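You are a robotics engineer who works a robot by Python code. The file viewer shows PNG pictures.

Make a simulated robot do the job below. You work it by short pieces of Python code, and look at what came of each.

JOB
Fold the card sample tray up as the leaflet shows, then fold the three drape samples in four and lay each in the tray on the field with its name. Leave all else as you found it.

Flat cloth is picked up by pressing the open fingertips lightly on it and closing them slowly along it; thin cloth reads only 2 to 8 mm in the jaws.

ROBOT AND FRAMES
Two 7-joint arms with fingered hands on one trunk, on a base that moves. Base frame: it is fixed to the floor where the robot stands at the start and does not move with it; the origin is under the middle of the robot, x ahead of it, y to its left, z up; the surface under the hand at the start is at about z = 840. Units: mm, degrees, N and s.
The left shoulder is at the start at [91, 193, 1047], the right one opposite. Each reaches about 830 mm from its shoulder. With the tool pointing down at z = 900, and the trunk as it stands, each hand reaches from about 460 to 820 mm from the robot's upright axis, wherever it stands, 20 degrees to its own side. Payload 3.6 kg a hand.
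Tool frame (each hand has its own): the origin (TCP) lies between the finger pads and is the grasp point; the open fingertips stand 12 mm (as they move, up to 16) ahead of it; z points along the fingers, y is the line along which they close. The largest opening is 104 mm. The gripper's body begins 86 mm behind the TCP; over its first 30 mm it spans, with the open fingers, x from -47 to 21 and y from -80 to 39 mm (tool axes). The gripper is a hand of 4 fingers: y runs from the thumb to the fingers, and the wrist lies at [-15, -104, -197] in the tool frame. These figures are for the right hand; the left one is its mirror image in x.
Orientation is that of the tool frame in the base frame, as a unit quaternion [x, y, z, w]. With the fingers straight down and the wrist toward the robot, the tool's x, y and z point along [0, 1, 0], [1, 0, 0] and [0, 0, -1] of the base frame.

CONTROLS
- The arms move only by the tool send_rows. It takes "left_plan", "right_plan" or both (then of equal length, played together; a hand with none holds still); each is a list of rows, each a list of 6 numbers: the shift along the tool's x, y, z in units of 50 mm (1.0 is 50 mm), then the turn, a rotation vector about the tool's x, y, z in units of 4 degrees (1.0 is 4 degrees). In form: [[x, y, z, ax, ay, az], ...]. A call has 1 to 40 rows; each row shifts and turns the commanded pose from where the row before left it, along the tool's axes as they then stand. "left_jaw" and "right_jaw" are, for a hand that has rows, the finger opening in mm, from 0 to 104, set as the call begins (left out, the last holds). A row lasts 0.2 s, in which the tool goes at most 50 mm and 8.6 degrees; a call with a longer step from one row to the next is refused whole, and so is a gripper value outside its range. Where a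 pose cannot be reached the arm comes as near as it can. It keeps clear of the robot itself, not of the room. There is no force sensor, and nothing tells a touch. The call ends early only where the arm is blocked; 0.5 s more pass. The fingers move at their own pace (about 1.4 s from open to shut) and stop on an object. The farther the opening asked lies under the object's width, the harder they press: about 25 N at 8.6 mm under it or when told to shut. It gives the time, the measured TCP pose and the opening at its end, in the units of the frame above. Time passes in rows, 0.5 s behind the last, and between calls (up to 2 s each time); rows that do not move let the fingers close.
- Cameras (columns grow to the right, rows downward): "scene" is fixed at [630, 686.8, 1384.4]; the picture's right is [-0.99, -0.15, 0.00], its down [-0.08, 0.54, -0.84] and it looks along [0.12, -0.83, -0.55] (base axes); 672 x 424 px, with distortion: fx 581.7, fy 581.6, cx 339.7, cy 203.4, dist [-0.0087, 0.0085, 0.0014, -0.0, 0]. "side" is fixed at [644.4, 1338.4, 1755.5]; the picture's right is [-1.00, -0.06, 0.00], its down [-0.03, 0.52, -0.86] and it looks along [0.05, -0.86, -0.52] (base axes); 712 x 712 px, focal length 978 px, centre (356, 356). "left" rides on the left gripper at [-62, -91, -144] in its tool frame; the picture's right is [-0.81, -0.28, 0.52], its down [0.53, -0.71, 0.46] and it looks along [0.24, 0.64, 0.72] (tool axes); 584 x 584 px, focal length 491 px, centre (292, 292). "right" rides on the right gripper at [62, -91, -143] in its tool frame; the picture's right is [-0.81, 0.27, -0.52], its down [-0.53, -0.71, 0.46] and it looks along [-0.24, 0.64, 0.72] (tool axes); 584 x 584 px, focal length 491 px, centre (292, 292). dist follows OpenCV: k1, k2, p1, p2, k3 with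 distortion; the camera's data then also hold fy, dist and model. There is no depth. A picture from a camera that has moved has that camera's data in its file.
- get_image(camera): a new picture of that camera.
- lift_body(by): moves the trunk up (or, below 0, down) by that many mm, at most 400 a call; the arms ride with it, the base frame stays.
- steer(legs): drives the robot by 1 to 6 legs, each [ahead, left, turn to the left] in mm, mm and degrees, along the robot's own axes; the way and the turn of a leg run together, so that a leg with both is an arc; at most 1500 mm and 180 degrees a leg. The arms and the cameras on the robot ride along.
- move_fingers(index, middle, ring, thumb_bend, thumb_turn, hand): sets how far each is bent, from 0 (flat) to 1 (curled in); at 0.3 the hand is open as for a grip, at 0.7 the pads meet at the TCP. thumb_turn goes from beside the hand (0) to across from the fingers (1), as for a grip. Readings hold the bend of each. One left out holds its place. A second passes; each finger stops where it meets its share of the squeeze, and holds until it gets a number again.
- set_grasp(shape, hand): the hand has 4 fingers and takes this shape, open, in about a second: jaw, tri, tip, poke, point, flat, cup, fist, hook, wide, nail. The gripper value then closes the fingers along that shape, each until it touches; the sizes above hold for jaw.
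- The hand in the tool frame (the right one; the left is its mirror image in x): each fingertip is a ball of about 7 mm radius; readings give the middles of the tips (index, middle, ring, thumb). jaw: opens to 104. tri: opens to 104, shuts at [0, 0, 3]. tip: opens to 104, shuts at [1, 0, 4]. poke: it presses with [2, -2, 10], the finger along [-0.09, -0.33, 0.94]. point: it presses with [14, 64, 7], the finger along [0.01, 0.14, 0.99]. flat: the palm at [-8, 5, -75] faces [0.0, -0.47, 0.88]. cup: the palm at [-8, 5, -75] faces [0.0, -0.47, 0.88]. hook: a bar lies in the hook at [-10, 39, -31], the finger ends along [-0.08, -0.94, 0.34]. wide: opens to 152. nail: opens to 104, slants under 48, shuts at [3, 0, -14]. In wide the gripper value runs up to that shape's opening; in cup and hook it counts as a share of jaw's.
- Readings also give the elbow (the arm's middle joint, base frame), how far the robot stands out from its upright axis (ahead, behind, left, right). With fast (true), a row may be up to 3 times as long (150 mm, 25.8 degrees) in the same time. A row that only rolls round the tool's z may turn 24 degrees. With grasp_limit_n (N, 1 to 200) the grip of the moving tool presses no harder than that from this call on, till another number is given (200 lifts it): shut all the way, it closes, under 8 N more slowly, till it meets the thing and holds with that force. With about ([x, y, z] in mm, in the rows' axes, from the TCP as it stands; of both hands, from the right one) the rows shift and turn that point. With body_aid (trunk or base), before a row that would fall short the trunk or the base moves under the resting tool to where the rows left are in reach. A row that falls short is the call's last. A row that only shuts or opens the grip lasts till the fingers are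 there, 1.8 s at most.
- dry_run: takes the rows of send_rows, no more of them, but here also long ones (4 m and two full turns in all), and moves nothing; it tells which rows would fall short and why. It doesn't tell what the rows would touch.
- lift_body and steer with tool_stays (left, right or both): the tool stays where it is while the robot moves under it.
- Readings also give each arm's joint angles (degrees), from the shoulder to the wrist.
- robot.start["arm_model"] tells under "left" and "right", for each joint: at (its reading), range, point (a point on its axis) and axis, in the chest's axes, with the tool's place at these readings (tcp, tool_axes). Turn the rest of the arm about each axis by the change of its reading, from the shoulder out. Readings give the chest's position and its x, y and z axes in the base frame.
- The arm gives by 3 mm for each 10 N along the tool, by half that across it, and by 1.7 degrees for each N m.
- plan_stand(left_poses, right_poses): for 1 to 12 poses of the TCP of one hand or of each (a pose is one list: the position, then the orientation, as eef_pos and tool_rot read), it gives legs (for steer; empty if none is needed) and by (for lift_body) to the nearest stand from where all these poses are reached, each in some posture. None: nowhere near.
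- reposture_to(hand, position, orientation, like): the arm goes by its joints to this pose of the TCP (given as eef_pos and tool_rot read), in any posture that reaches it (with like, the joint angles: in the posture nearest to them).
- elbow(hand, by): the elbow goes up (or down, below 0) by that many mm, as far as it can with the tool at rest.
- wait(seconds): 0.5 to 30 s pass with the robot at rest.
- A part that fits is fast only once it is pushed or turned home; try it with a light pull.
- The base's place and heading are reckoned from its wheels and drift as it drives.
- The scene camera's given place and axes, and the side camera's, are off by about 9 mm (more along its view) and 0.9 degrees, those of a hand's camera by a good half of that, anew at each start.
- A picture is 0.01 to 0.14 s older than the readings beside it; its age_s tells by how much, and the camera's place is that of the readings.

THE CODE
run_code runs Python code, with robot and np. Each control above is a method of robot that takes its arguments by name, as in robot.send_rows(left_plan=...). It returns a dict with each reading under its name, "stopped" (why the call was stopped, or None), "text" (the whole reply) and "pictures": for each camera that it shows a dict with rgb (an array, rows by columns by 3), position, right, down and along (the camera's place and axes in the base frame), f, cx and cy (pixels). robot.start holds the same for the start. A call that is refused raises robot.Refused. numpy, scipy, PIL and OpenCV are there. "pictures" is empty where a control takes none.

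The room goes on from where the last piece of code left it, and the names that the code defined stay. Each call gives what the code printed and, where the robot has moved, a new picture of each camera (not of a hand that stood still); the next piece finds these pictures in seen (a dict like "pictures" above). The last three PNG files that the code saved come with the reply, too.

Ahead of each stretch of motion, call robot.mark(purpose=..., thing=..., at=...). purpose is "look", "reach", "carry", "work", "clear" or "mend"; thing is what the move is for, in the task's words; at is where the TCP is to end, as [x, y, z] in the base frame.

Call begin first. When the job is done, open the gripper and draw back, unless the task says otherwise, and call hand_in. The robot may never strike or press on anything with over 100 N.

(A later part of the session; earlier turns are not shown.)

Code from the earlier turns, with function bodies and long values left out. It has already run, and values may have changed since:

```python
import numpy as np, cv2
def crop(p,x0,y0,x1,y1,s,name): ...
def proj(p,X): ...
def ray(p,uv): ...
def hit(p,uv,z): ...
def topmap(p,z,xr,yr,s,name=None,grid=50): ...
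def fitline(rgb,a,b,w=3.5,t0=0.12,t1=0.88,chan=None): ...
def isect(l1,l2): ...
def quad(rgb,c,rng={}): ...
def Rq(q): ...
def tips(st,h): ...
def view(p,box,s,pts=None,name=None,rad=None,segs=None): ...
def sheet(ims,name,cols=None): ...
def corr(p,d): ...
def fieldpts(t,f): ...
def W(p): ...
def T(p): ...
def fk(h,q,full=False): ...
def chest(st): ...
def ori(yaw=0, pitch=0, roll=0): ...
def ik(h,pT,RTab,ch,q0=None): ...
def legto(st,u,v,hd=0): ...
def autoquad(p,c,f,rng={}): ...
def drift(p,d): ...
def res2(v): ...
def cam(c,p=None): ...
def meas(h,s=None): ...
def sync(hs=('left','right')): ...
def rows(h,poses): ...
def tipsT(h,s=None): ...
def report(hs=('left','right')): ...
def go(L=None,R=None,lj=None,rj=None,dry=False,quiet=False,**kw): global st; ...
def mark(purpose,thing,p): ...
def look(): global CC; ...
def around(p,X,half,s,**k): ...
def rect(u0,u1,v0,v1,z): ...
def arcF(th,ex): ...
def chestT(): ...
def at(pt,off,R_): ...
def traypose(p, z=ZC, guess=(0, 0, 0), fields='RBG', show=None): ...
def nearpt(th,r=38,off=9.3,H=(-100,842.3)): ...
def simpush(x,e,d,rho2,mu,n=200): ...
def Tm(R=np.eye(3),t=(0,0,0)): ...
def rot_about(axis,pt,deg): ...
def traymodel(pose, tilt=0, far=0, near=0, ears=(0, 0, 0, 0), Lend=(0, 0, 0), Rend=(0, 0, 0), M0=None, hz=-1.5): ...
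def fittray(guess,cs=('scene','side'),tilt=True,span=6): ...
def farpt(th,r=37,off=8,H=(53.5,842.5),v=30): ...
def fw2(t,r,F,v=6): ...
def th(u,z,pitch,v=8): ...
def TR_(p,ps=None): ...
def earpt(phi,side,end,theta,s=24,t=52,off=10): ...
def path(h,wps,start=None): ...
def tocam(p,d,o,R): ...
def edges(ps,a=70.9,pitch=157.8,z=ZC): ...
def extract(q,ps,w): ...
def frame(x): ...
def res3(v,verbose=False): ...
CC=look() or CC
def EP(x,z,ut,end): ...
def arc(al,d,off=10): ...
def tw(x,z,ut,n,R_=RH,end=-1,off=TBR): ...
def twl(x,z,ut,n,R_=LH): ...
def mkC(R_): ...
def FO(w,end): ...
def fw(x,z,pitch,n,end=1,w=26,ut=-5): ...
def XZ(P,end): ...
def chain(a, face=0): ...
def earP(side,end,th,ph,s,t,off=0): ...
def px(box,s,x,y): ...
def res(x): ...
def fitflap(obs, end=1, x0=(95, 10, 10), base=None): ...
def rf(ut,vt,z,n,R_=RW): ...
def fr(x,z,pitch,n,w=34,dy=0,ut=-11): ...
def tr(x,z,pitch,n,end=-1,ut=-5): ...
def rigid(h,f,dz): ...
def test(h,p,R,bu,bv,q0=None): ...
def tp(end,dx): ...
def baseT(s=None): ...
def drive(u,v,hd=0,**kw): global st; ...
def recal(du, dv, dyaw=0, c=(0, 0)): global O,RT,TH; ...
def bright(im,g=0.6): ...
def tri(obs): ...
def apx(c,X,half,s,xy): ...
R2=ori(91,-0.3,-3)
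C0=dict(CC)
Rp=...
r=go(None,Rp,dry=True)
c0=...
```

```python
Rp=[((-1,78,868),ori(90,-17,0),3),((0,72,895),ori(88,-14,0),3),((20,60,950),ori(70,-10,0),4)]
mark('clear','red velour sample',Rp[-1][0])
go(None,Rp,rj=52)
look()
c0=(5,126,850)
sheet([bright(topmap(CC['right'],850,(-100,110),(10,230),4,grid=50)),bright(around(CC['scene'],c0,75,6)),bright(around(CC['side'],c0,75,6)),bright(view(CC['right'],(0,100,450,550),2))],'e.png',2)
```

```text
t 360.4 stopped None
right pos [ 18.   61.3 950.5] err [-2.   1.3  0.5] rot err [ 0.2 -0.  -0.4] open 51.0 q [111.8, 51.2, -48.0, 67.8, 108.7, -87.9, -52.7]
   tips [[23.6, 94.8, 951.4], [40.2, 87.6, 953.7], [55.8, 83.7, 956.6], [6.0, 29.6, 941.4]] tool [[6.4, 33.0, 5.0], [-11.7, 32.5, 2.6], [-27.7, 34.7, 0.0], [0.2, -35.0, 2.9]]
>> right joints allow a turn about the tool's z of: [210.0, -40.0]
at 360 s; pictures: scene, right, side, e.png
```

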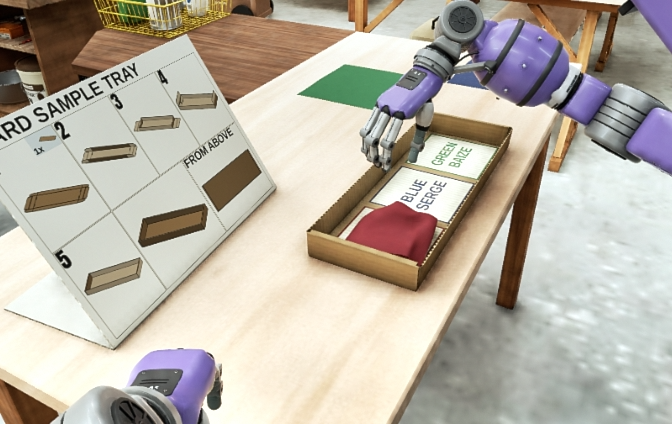

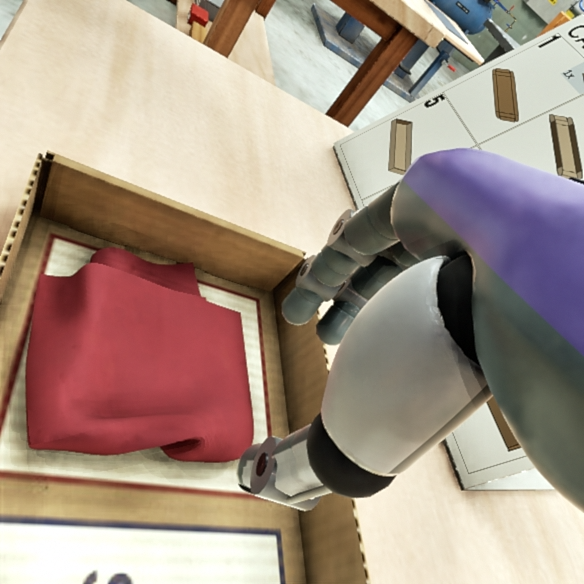

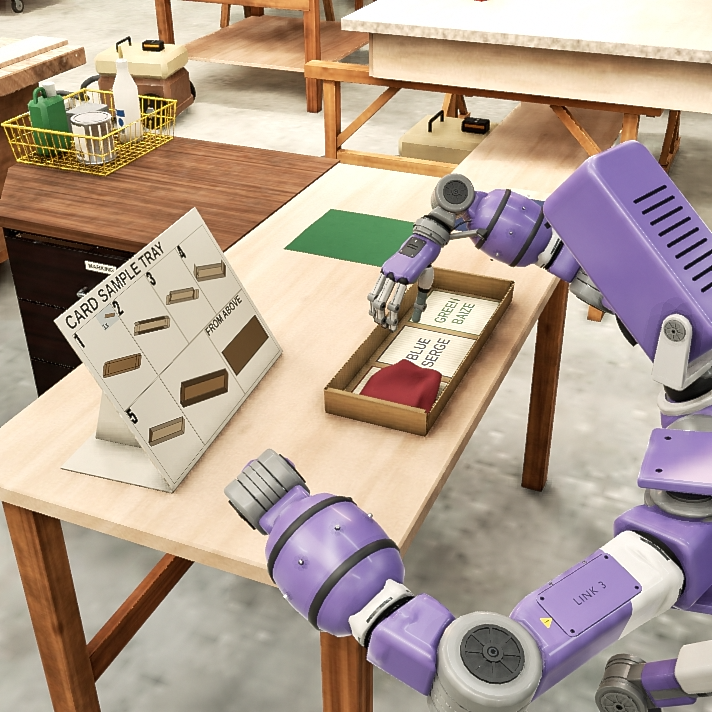

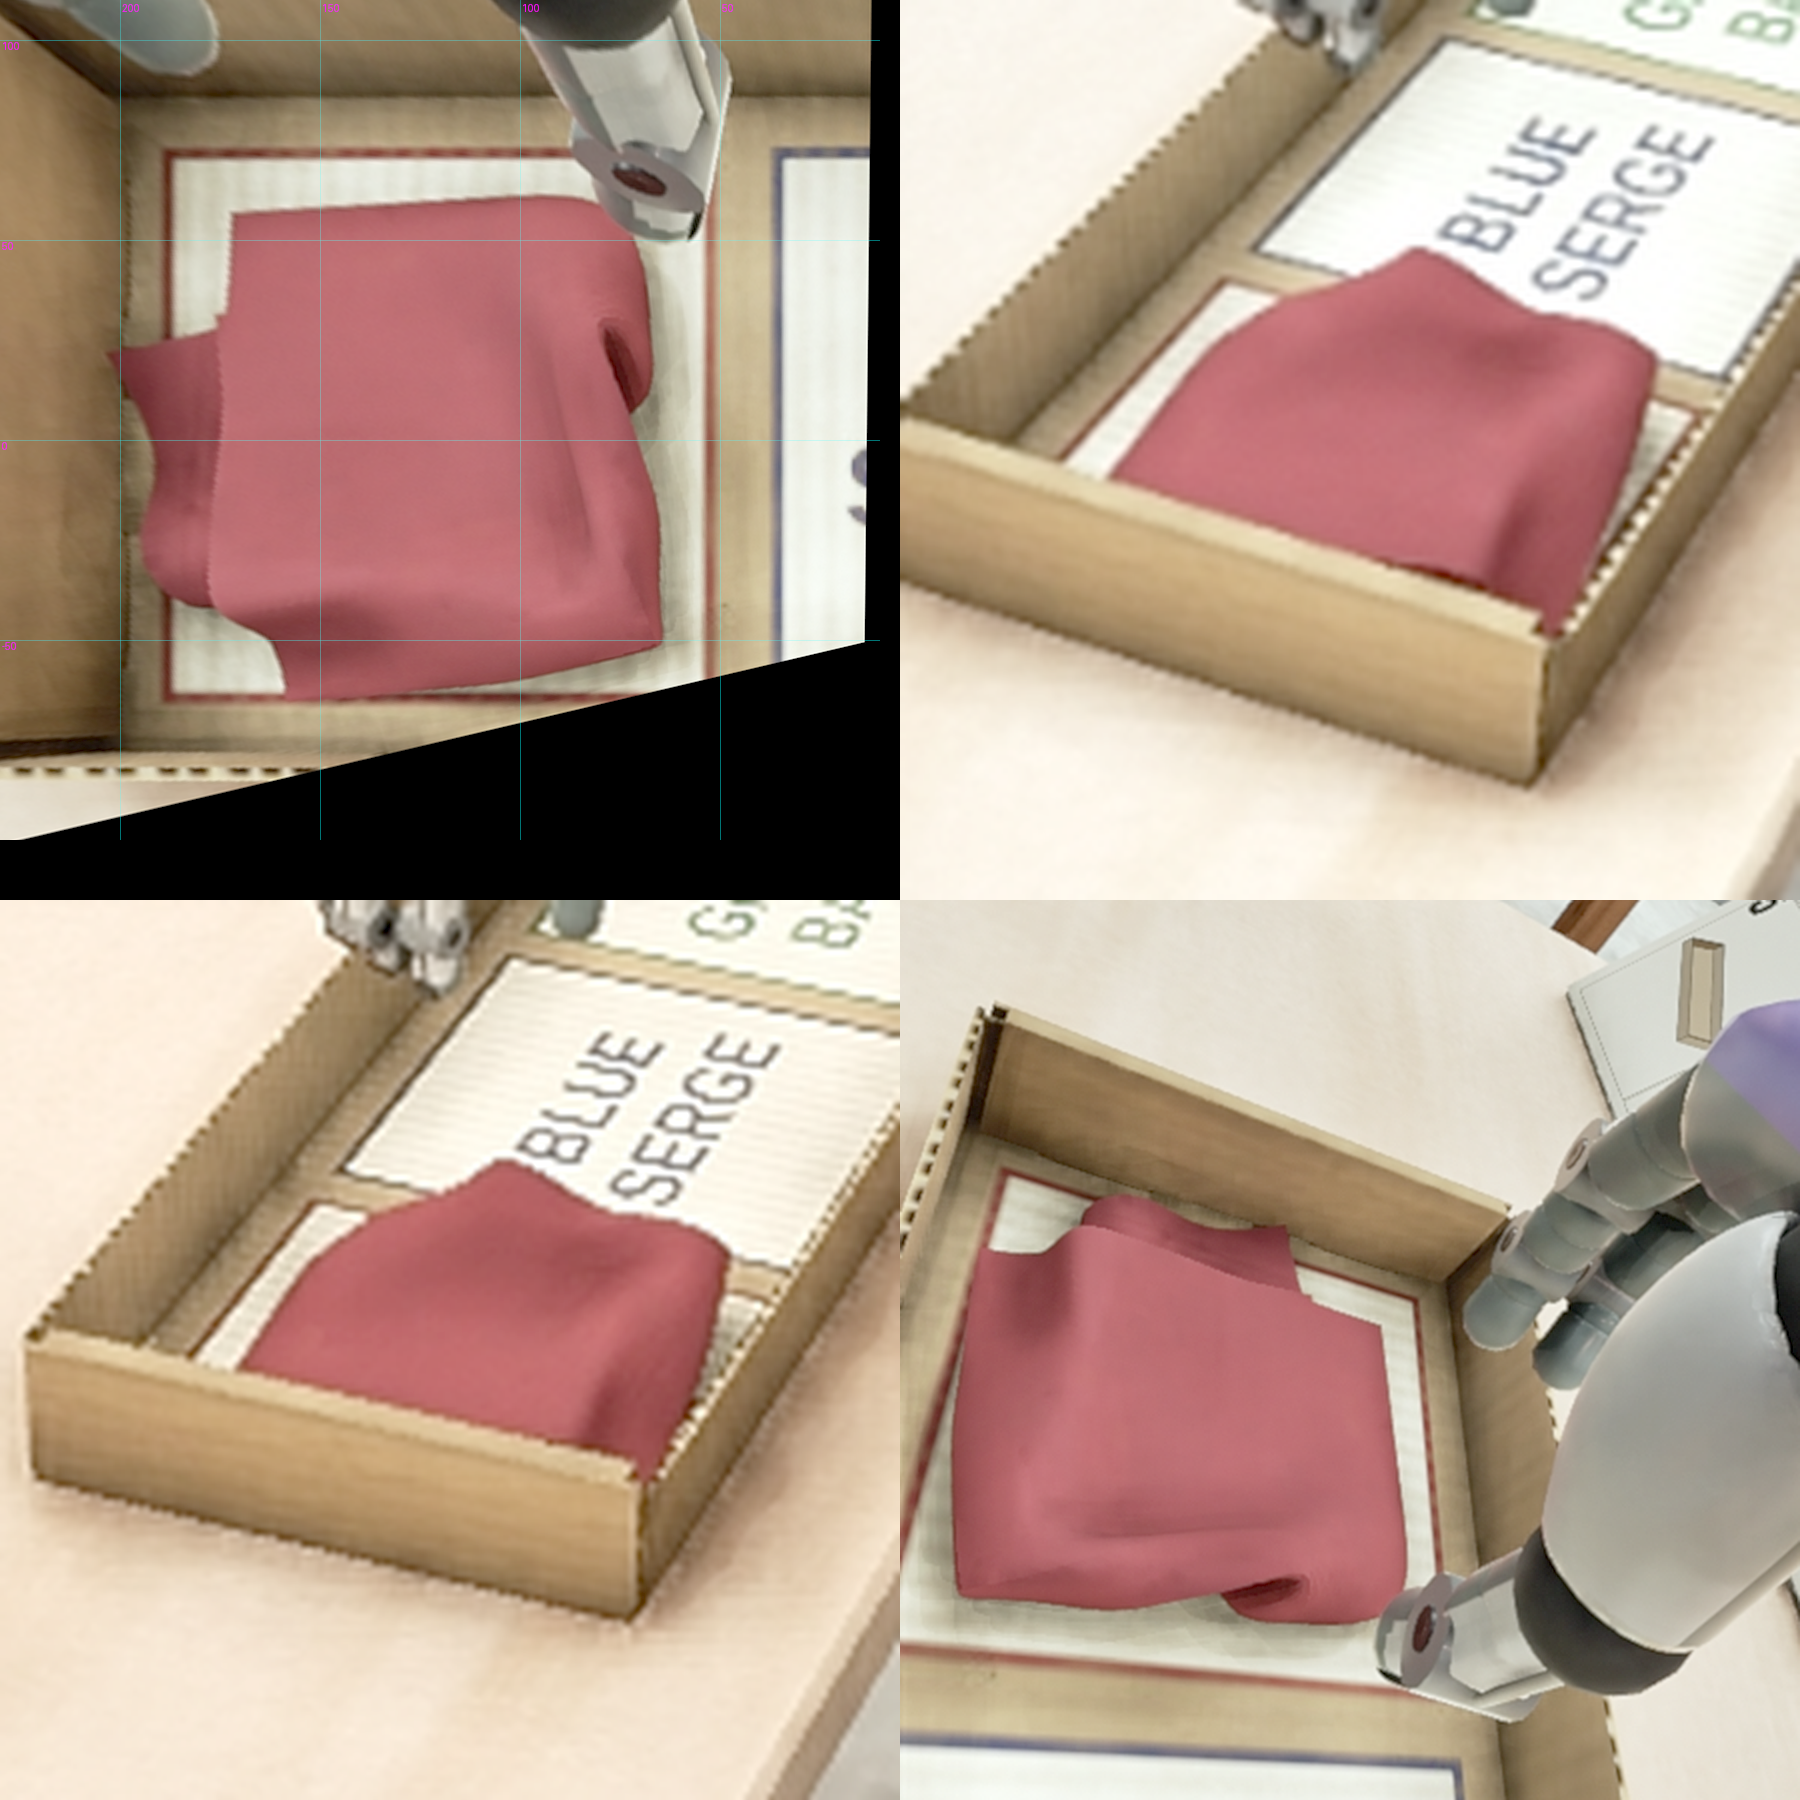

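```python
c0=(5,126,850)
print('peak',tri([('scene',apx('scene',c0,75,6,(1422-900,247))),('side',apx('side',c0,75,6,(508,1160-900))),('right',(205,428))]))
print('double-fold corner',tri([('scene',apx('scene',c0,75,6,(1658-900,358))),('side',apx('side',c0,75,6,(730,1252-900))),('right',(30,448))]))
for n,uv in(('A',(240.5,312)),('step',(206,298)),('B',(193,263)),('fold end',(40,275))):
    print(n,[hit(CC['right'],np.array(uv,float),z).round(0).tolist() for z in(844,850,858)])
sheet([bright(view(CC['right'],(10,230,290,480),6.5),0.7)],'e.png')
```

```text
peak (array([ 13.5,  69.8, 880.7]), [0.6, 0.9, 5.4])
double-fold corner (array([-52.1,  60.6, 859.4]), [0.1, 0.0, 0.7])
A [[61.0, 178.0, 844.0], [57.0, 173.0, 850.0], [53.0, 165.0, 858.0]]
step [[35.0, 181.0, 844.0], [32.0, 176.0, 850.0], [28.0, 168.0, 858.0]]
B [[25.0, 209.0, 844.0], [22.0, 203.0, 850.0], [19.0, 195.0, 858.0]]
fold end [[-64.0, 162.0, 844.0], [-65.0, 158.0, 850.0], [-65.0, 151.0, 858.0]]
at 360 s; pictures: e.png
```

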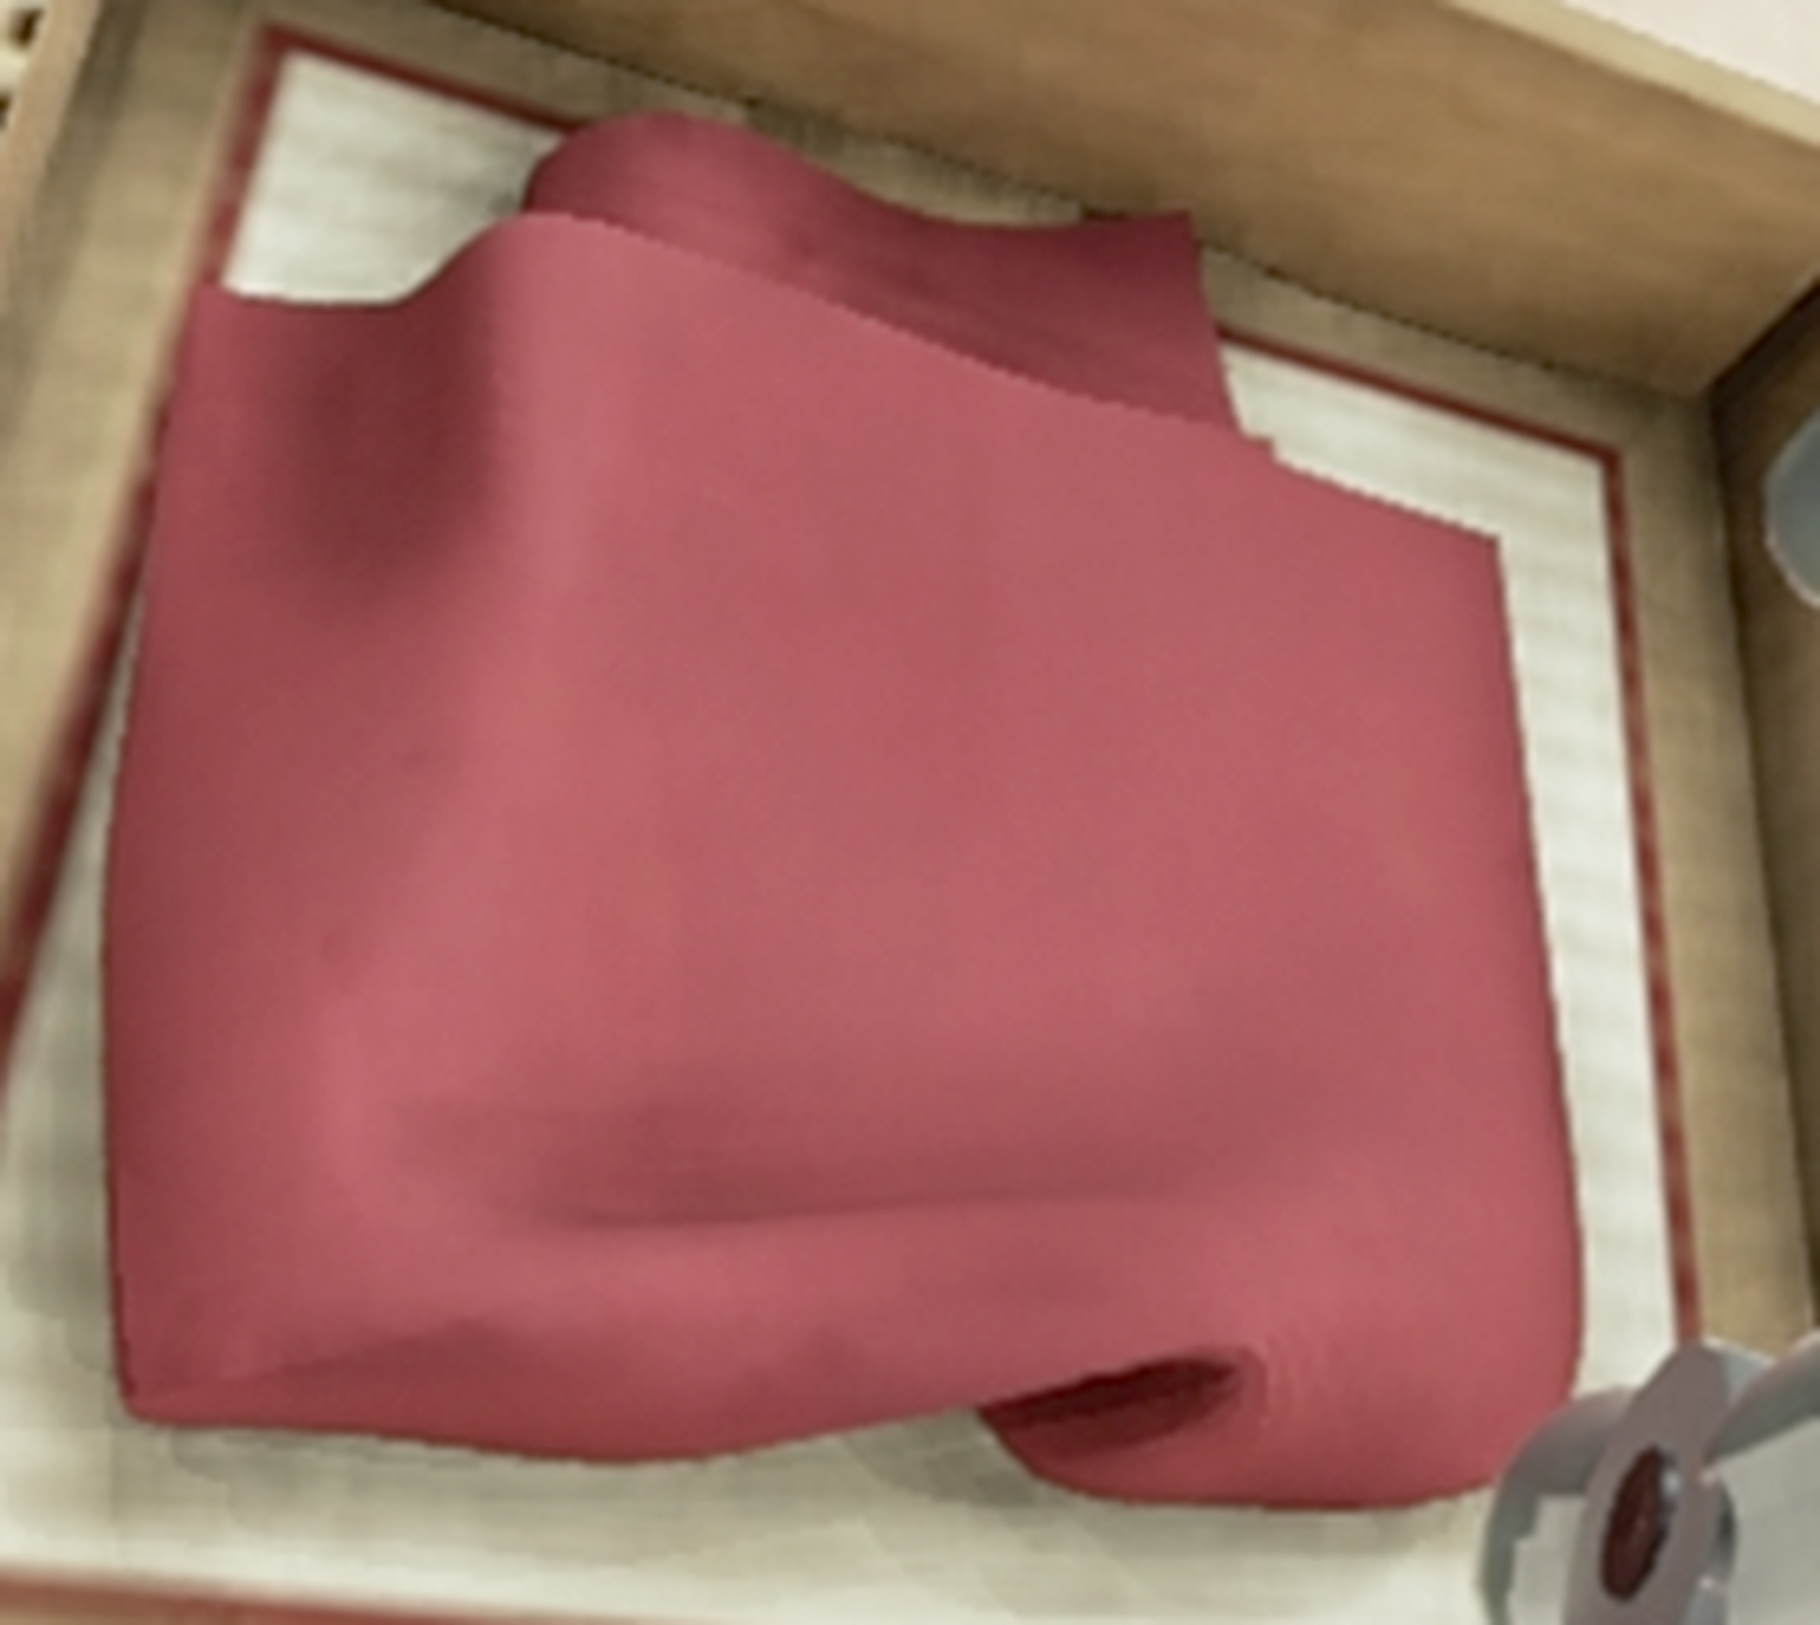

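```python
mark('mend','red velour sample',(48,145,855))
st=robot.set_grasp(shape='tip',hand='right')
report(('right',))
look()
print(st['right_bend'])
sheet([around(CC['scene'],meas('right')[0]+[0,0,30],70,6),around(CC['side'],meas('right')[0]+[0,0,30],70,6)],'e.png')
```

```text
t 361.3 stopped None
right pos [ 19.4  60.5 949.9] err [-0.6  0.5 -0.1] rot err [ 0.2 -0.  -0.4] open 98.3 q [111.7, 51.2, -48.0, 67.8, 108.7, -87.9, -52.8]
   tips [[38.6, 114.7, 958.1], [23.6, 46.3, 993.0], [36.8, 36.5, 1000.5], [-2.1, 7.2, 937.0]] tool [[0.9, 58.0, 2.1], [-8.8, -4.0, -44.5], [-24.6, -7.2, -52.7], [1.6, -58.9, 2.5]]
[0.3, 0.91, 0.93, 0.34, 0.97]
at 361 s; pictures: scene, right, side, e.png
```

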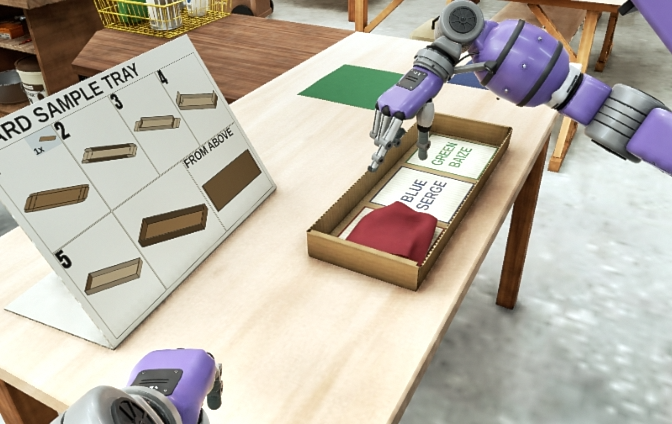

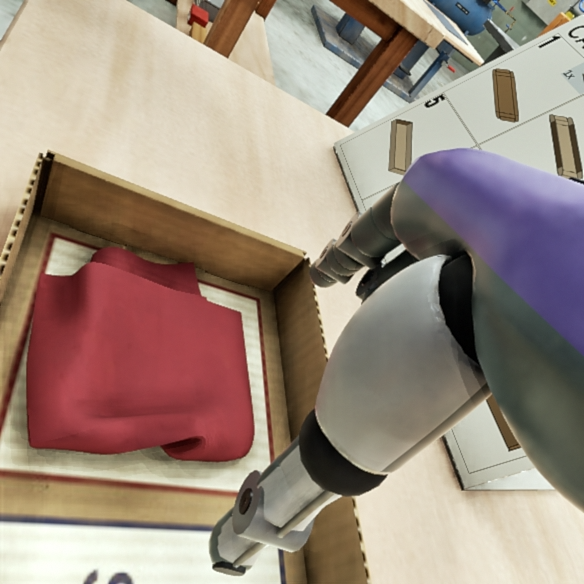

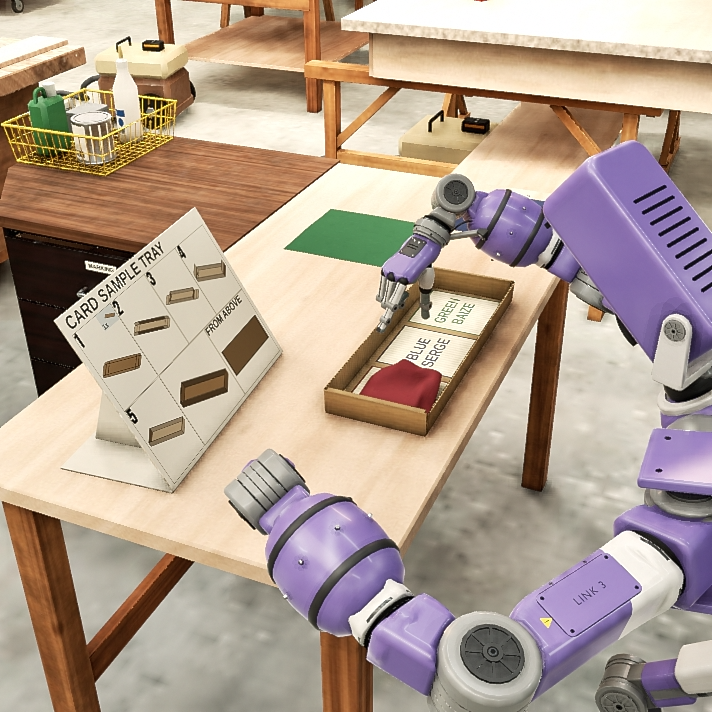

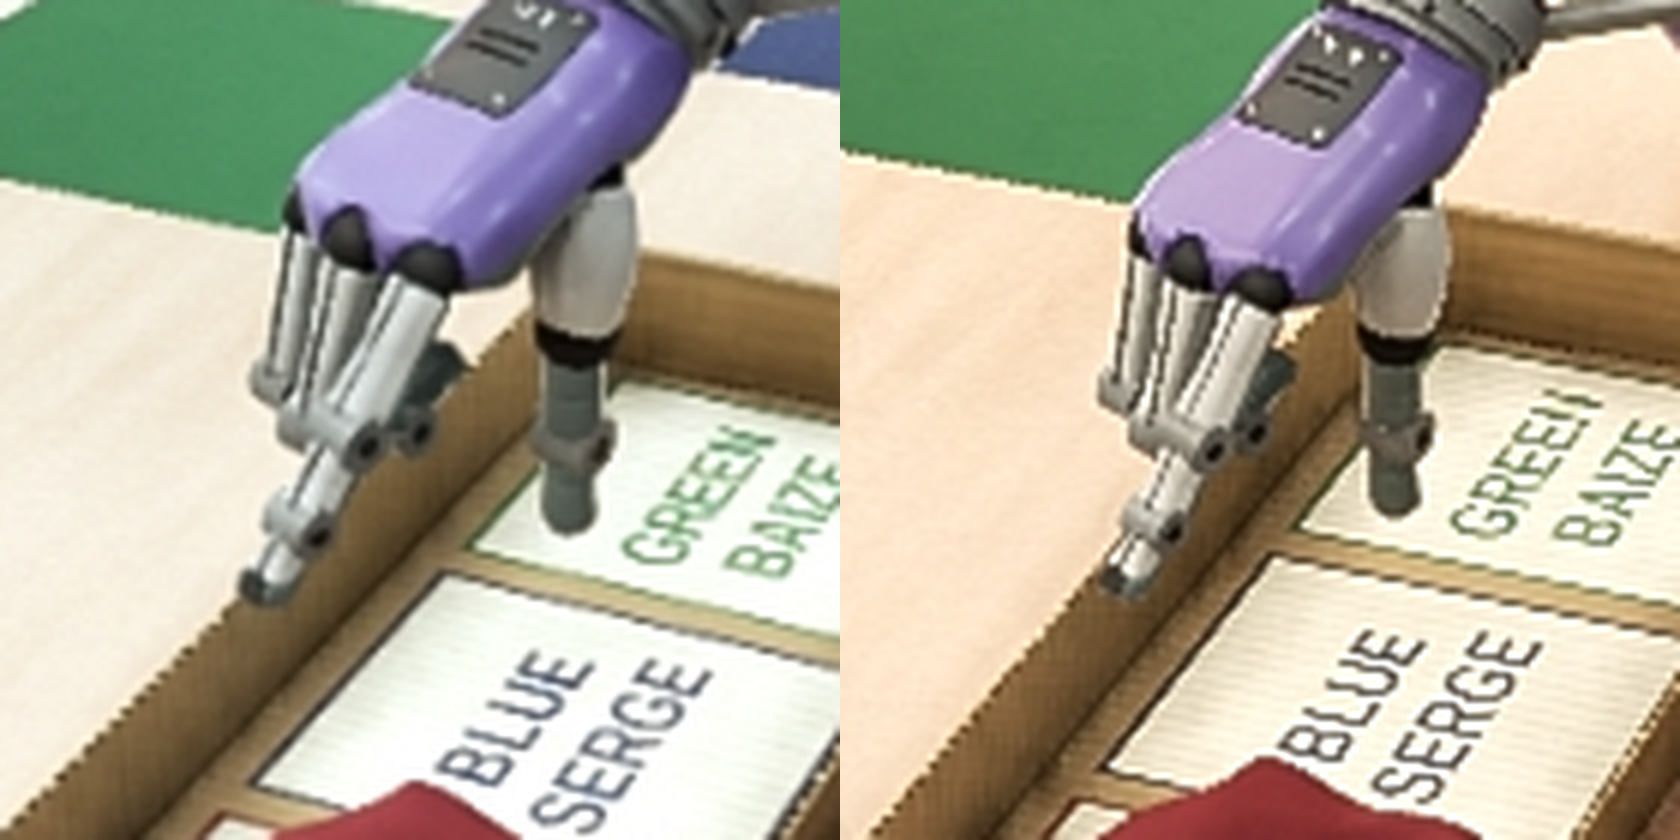

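```python
RA=ori(88,0,0)
Rp=[((42,135,900),ori(85,-2,0),5),((48,144,868),RA,2),((48,144,852.5),RA,3)]
r=go(None,Rp,dry=True)
if 'every row' in r['text']:
    go(None,Rp,rj=28)
    look(); a=bright(view(CC['right'],(60,150,420,510),2.5),0.7)
    go(None,[(None,None,7)],rj=0,grasp_limit_n=7)
    look()
    sheet([a,bright(view(CC['right'],(60,150,420,510),2.5),0.7)],'e.png')
```

```text
right rows 10 max step [21.8  3.4]
every row is in reach
right fingertips at the last pose, as now bent (base frame): [[740.0, 23.0, 851.0], [726.0, -38.0, 898.0], [740.0, -47.0, 906.0], [697.0, -85.0, 852.0]]
t 363.8 stopped None
right pos [ 49.3 145.2 854.4] err [1.3 1.2 1.9] rot err [ 0.2 -0.5 -0.3] open 29.2 q [112.1, 33.5, -57.1, 54.6, 100.7, -90.4, -68.7]
   tips [[49.9, 166.8, 850.2], [58.0, 140.7, 901.7], [73.7, 137.3, 910.5], [48.1, 123.1, 851.5]] tool [[0.4, 21.5, 4.3], [-9.3, -4.0, -47.2], [-25.2, -6.7, -55.9], [0.4, -22.2, 2.8]]
>> right joints allow a turn about the tool's z of: [210.0, -20.0]
t 365.7 stopped None
right pos [ 47.4 144.4 857.6] err [-0.6  0.4  5.1] rot err [ 0.1 -0.7 -0.3] open 0.1 q [112.2, 33.5, -57.1, 54.6, 100.7, -90.4, -68.7]
   tips [[45.4, 149.0, 852.6], [55.7, 139.7, 906.0], [71.8, 136.7, 913.0], [48.4, 138.7, 853.8]] tool [[2.2, 4.5, 5.0], [-9.1, -4.3, -48.3], [-25.3, -6.6, -55.1], [-1.2, -5.7, 3.8]]
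>> right joints allow a turn about the tool's z of: [210.0, -20.0]
at 369 s; pictures: scene, right, side, e.png
```

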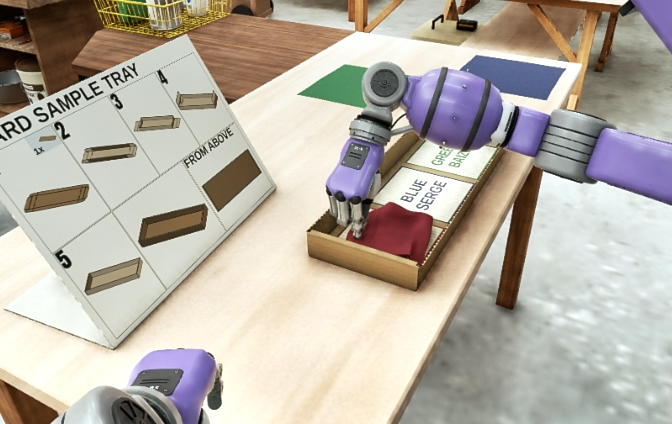

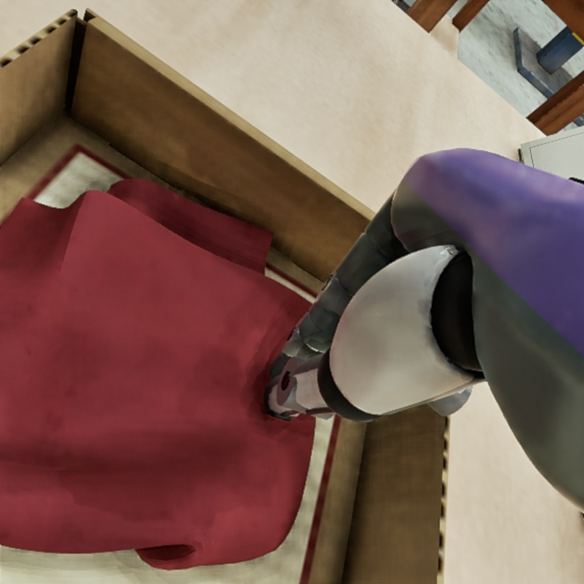

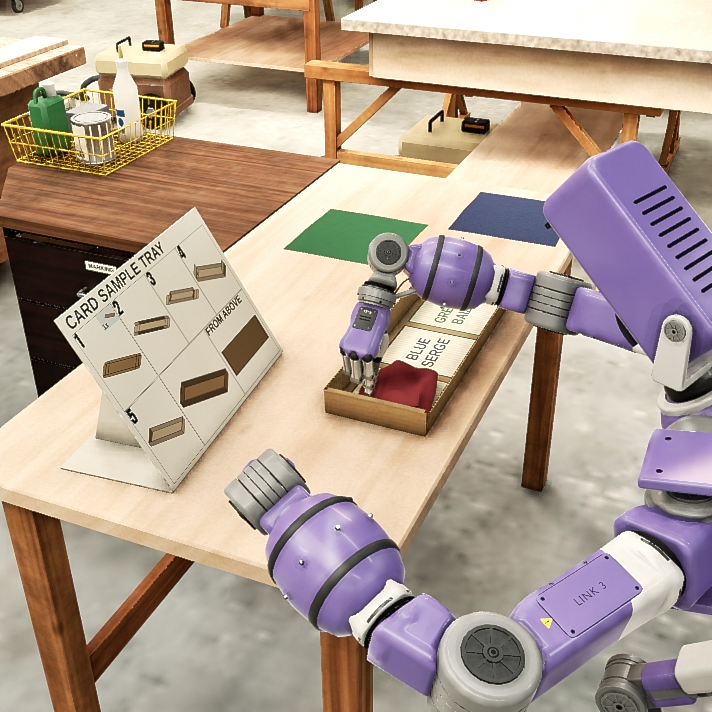

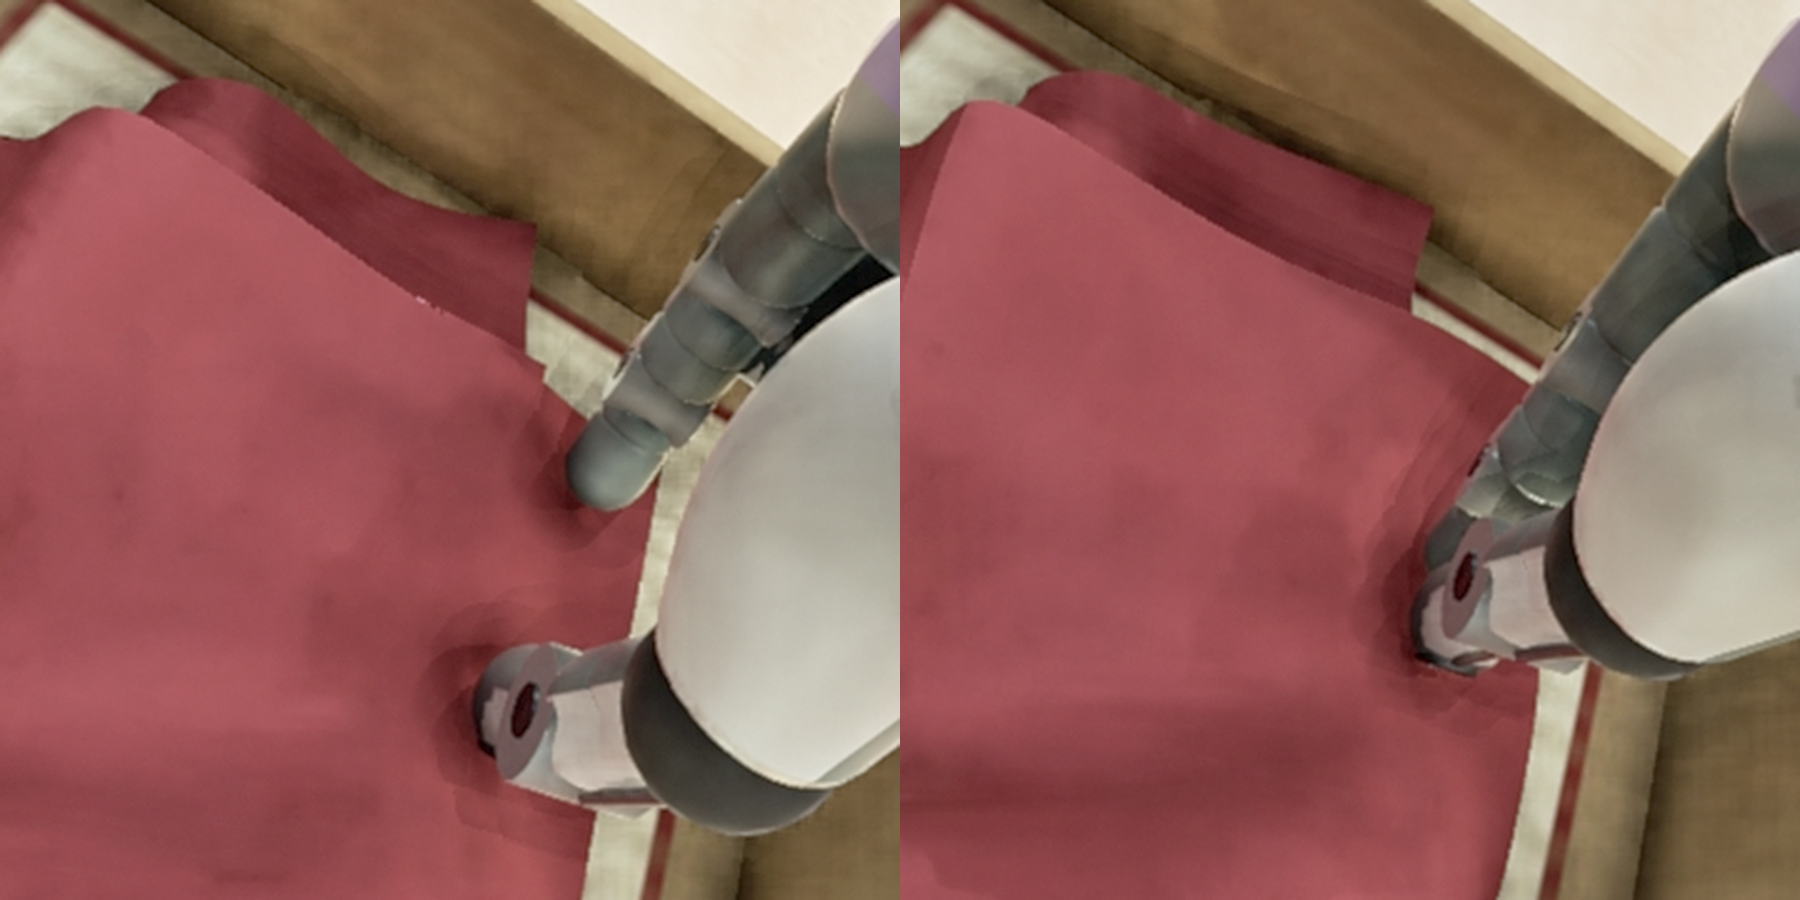

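```python
go(None,[((48,143,868),RA,2),((49,139,872),RA,2)],rj=56,quiet=True)
look(); a=bright(topmap(CC['right'],848,(-80,100),(40,220),5,grid=20),0.7)
sheet([a,bright(view(CC['right'],(60,150,420,510),2.5),0.7)],'e.png'); report(('right',))
```

```text
t 372.2 stopped None
right pos [ 47.4 138.8 873.9] err [-1.6 -0.2  1.9] rot err [ 0.3 -0.5 -0.3] open 55.4 q [113.9, 33.4, -56.5, 53.7, 100.9, -92.4, -68.4]
   tips [[48.8, 173.5, 870.5], [56.0, 134.2, 921.4], [71.7, 130.9, 929.0], [45.3, 103.1, 871.1]] tool [[0.0, 34.7, 3.6], [-9.2, -4.0, -47.4], [-25.1, -6.6, -54.9], [0.7, -35.8, 2.6]]
>> right joints allow a turn about the tool's z of: [210.0, -20.0]
at 372 s; pictures: scene, right, side, e.png
```

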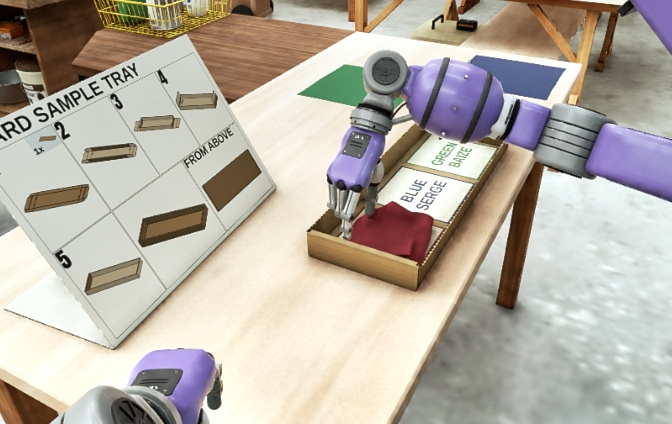

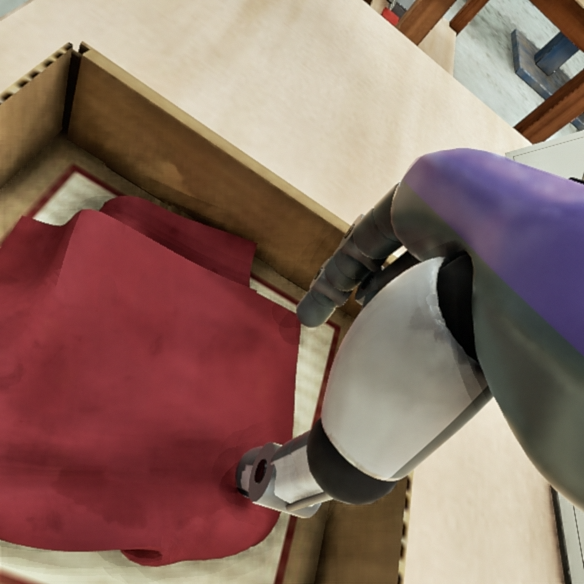

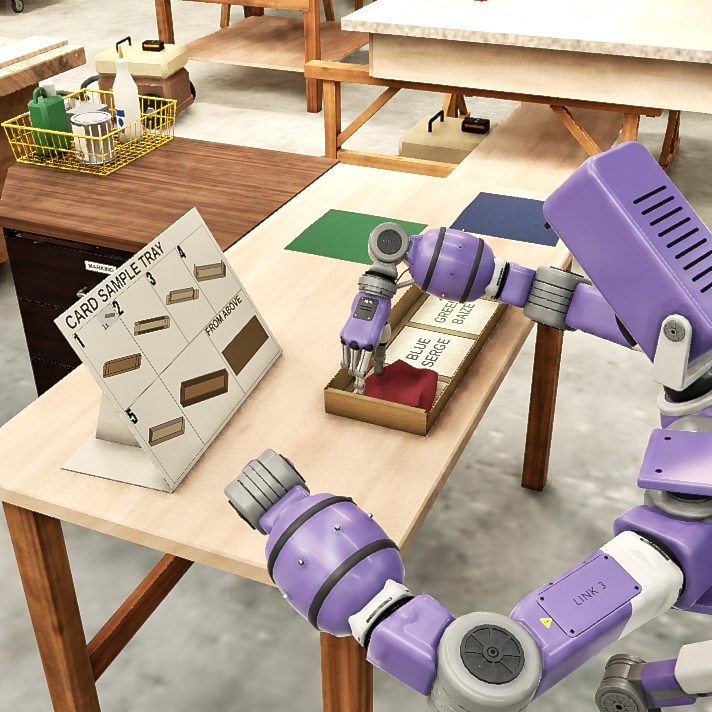

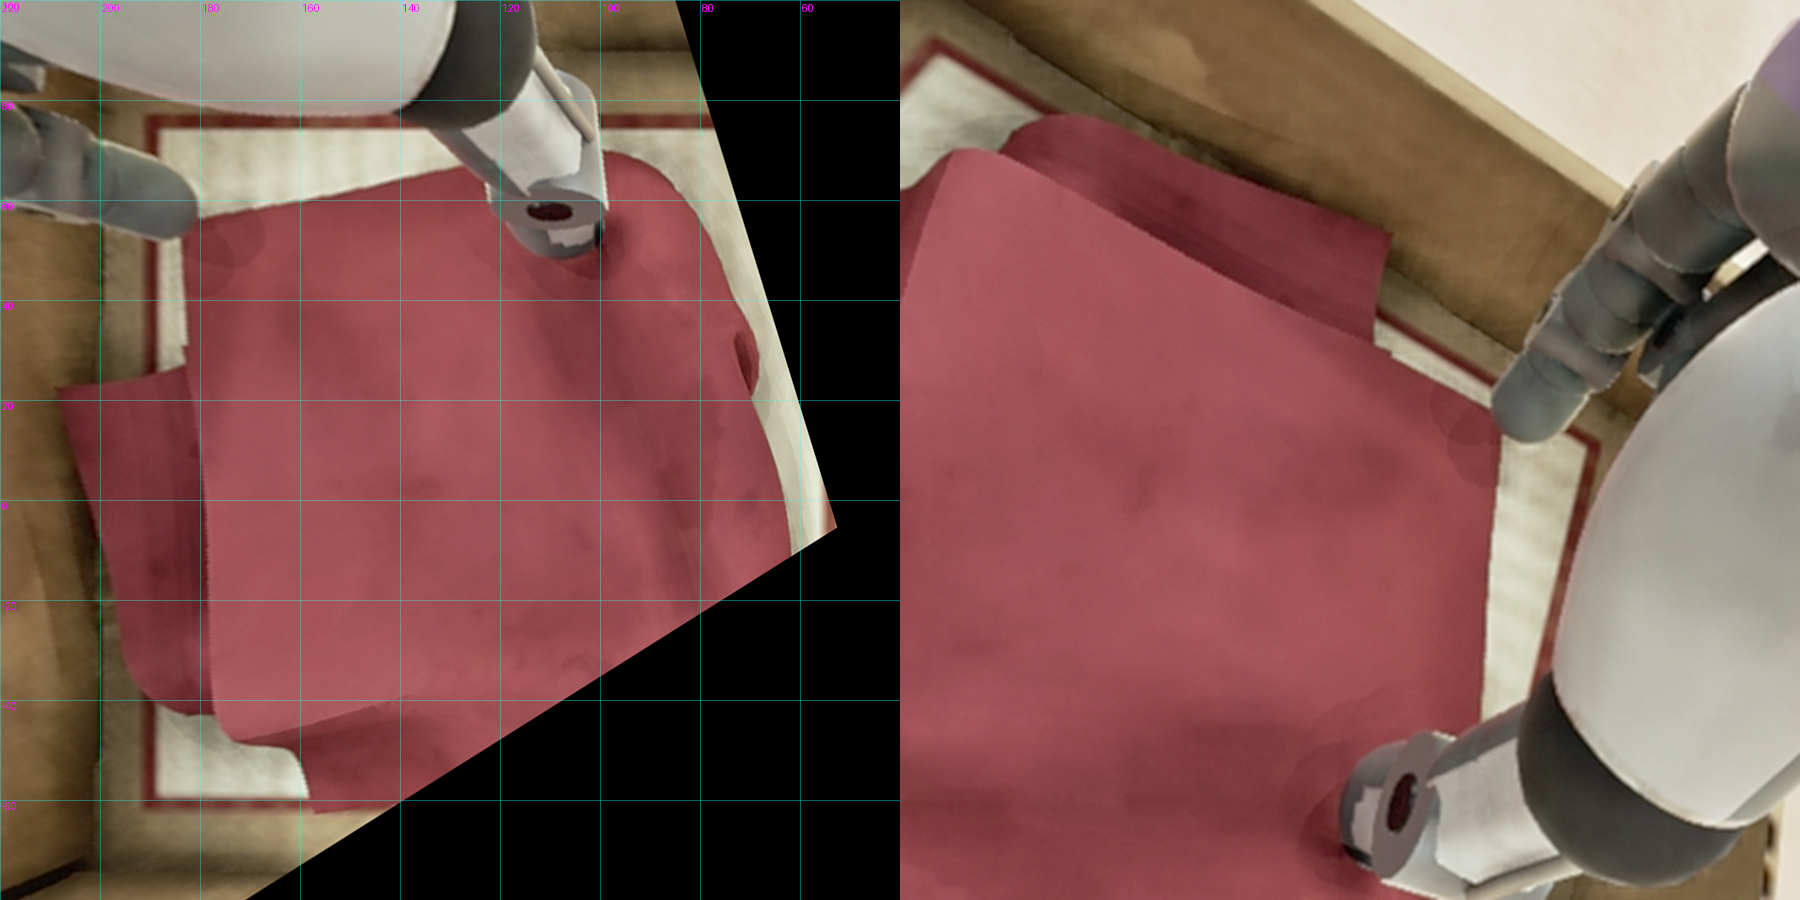

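```python
RA=ori(96,1.0,0)
go(None,[((52,139,852),RA,4)])
go(None,[(None,None,9)],rj=0,grasp_limit_n=7)
look()
sheet([bright(view(CC['right'],(60,150,420,510),2.5),0.7),bright(around(CC['scene'],(40,140,860),50,9))],'e.png')
```

```text
t 373.3 stopped None
right pos [ 52.4 139.9 855.1] err [0.4 0.9 3.1] rot err [ 0.8 -0.4 -0.3] open 55.6 q [114.8, 28.7, -57.5, 44.1, 100.2, -96.4, -80.2]
   tips [[49.0, 174.4, 851.3], [61.5, 137.0, 902.6], [77.6, 136.0, 910.2], [55.3, 104.2, 852.7]] tool [[0.0, 34.7, 3.6], [-9.2, -4.0, -47.4], [-25.1, -6.6, -54.9], [0.7, -35.8, 2.6]]
>> right joints allow a turn about the tool's z of: [220.0, -10.0]
t 375.6 stopped None
right pos [ 51.2 142.  857.1] err [-0.8  3.   5.1] rot err [ 0.4 -0.3 -0.1] open 29.1 q [114.9, 28.6, -57.6, 44.2, 100.1, -96.5, -80.0]
   tips [[48.3, 171.0, 853.1], [60.4, 139.4, 904.6], [76.4, 138.6, 912.2], [52.5, 125.1, 854.1]] tool [[-0.1, 29.2, 3.7], [-9.2, -4.0, -47.4], [-25.1, -6.6, -54.9], [0.4, -16.9, 3.2]]
>> right joints allow a turn about the tool's z of: [220.0, -10.0]
at 377 s; pictures: scene, right, side, e.png
```

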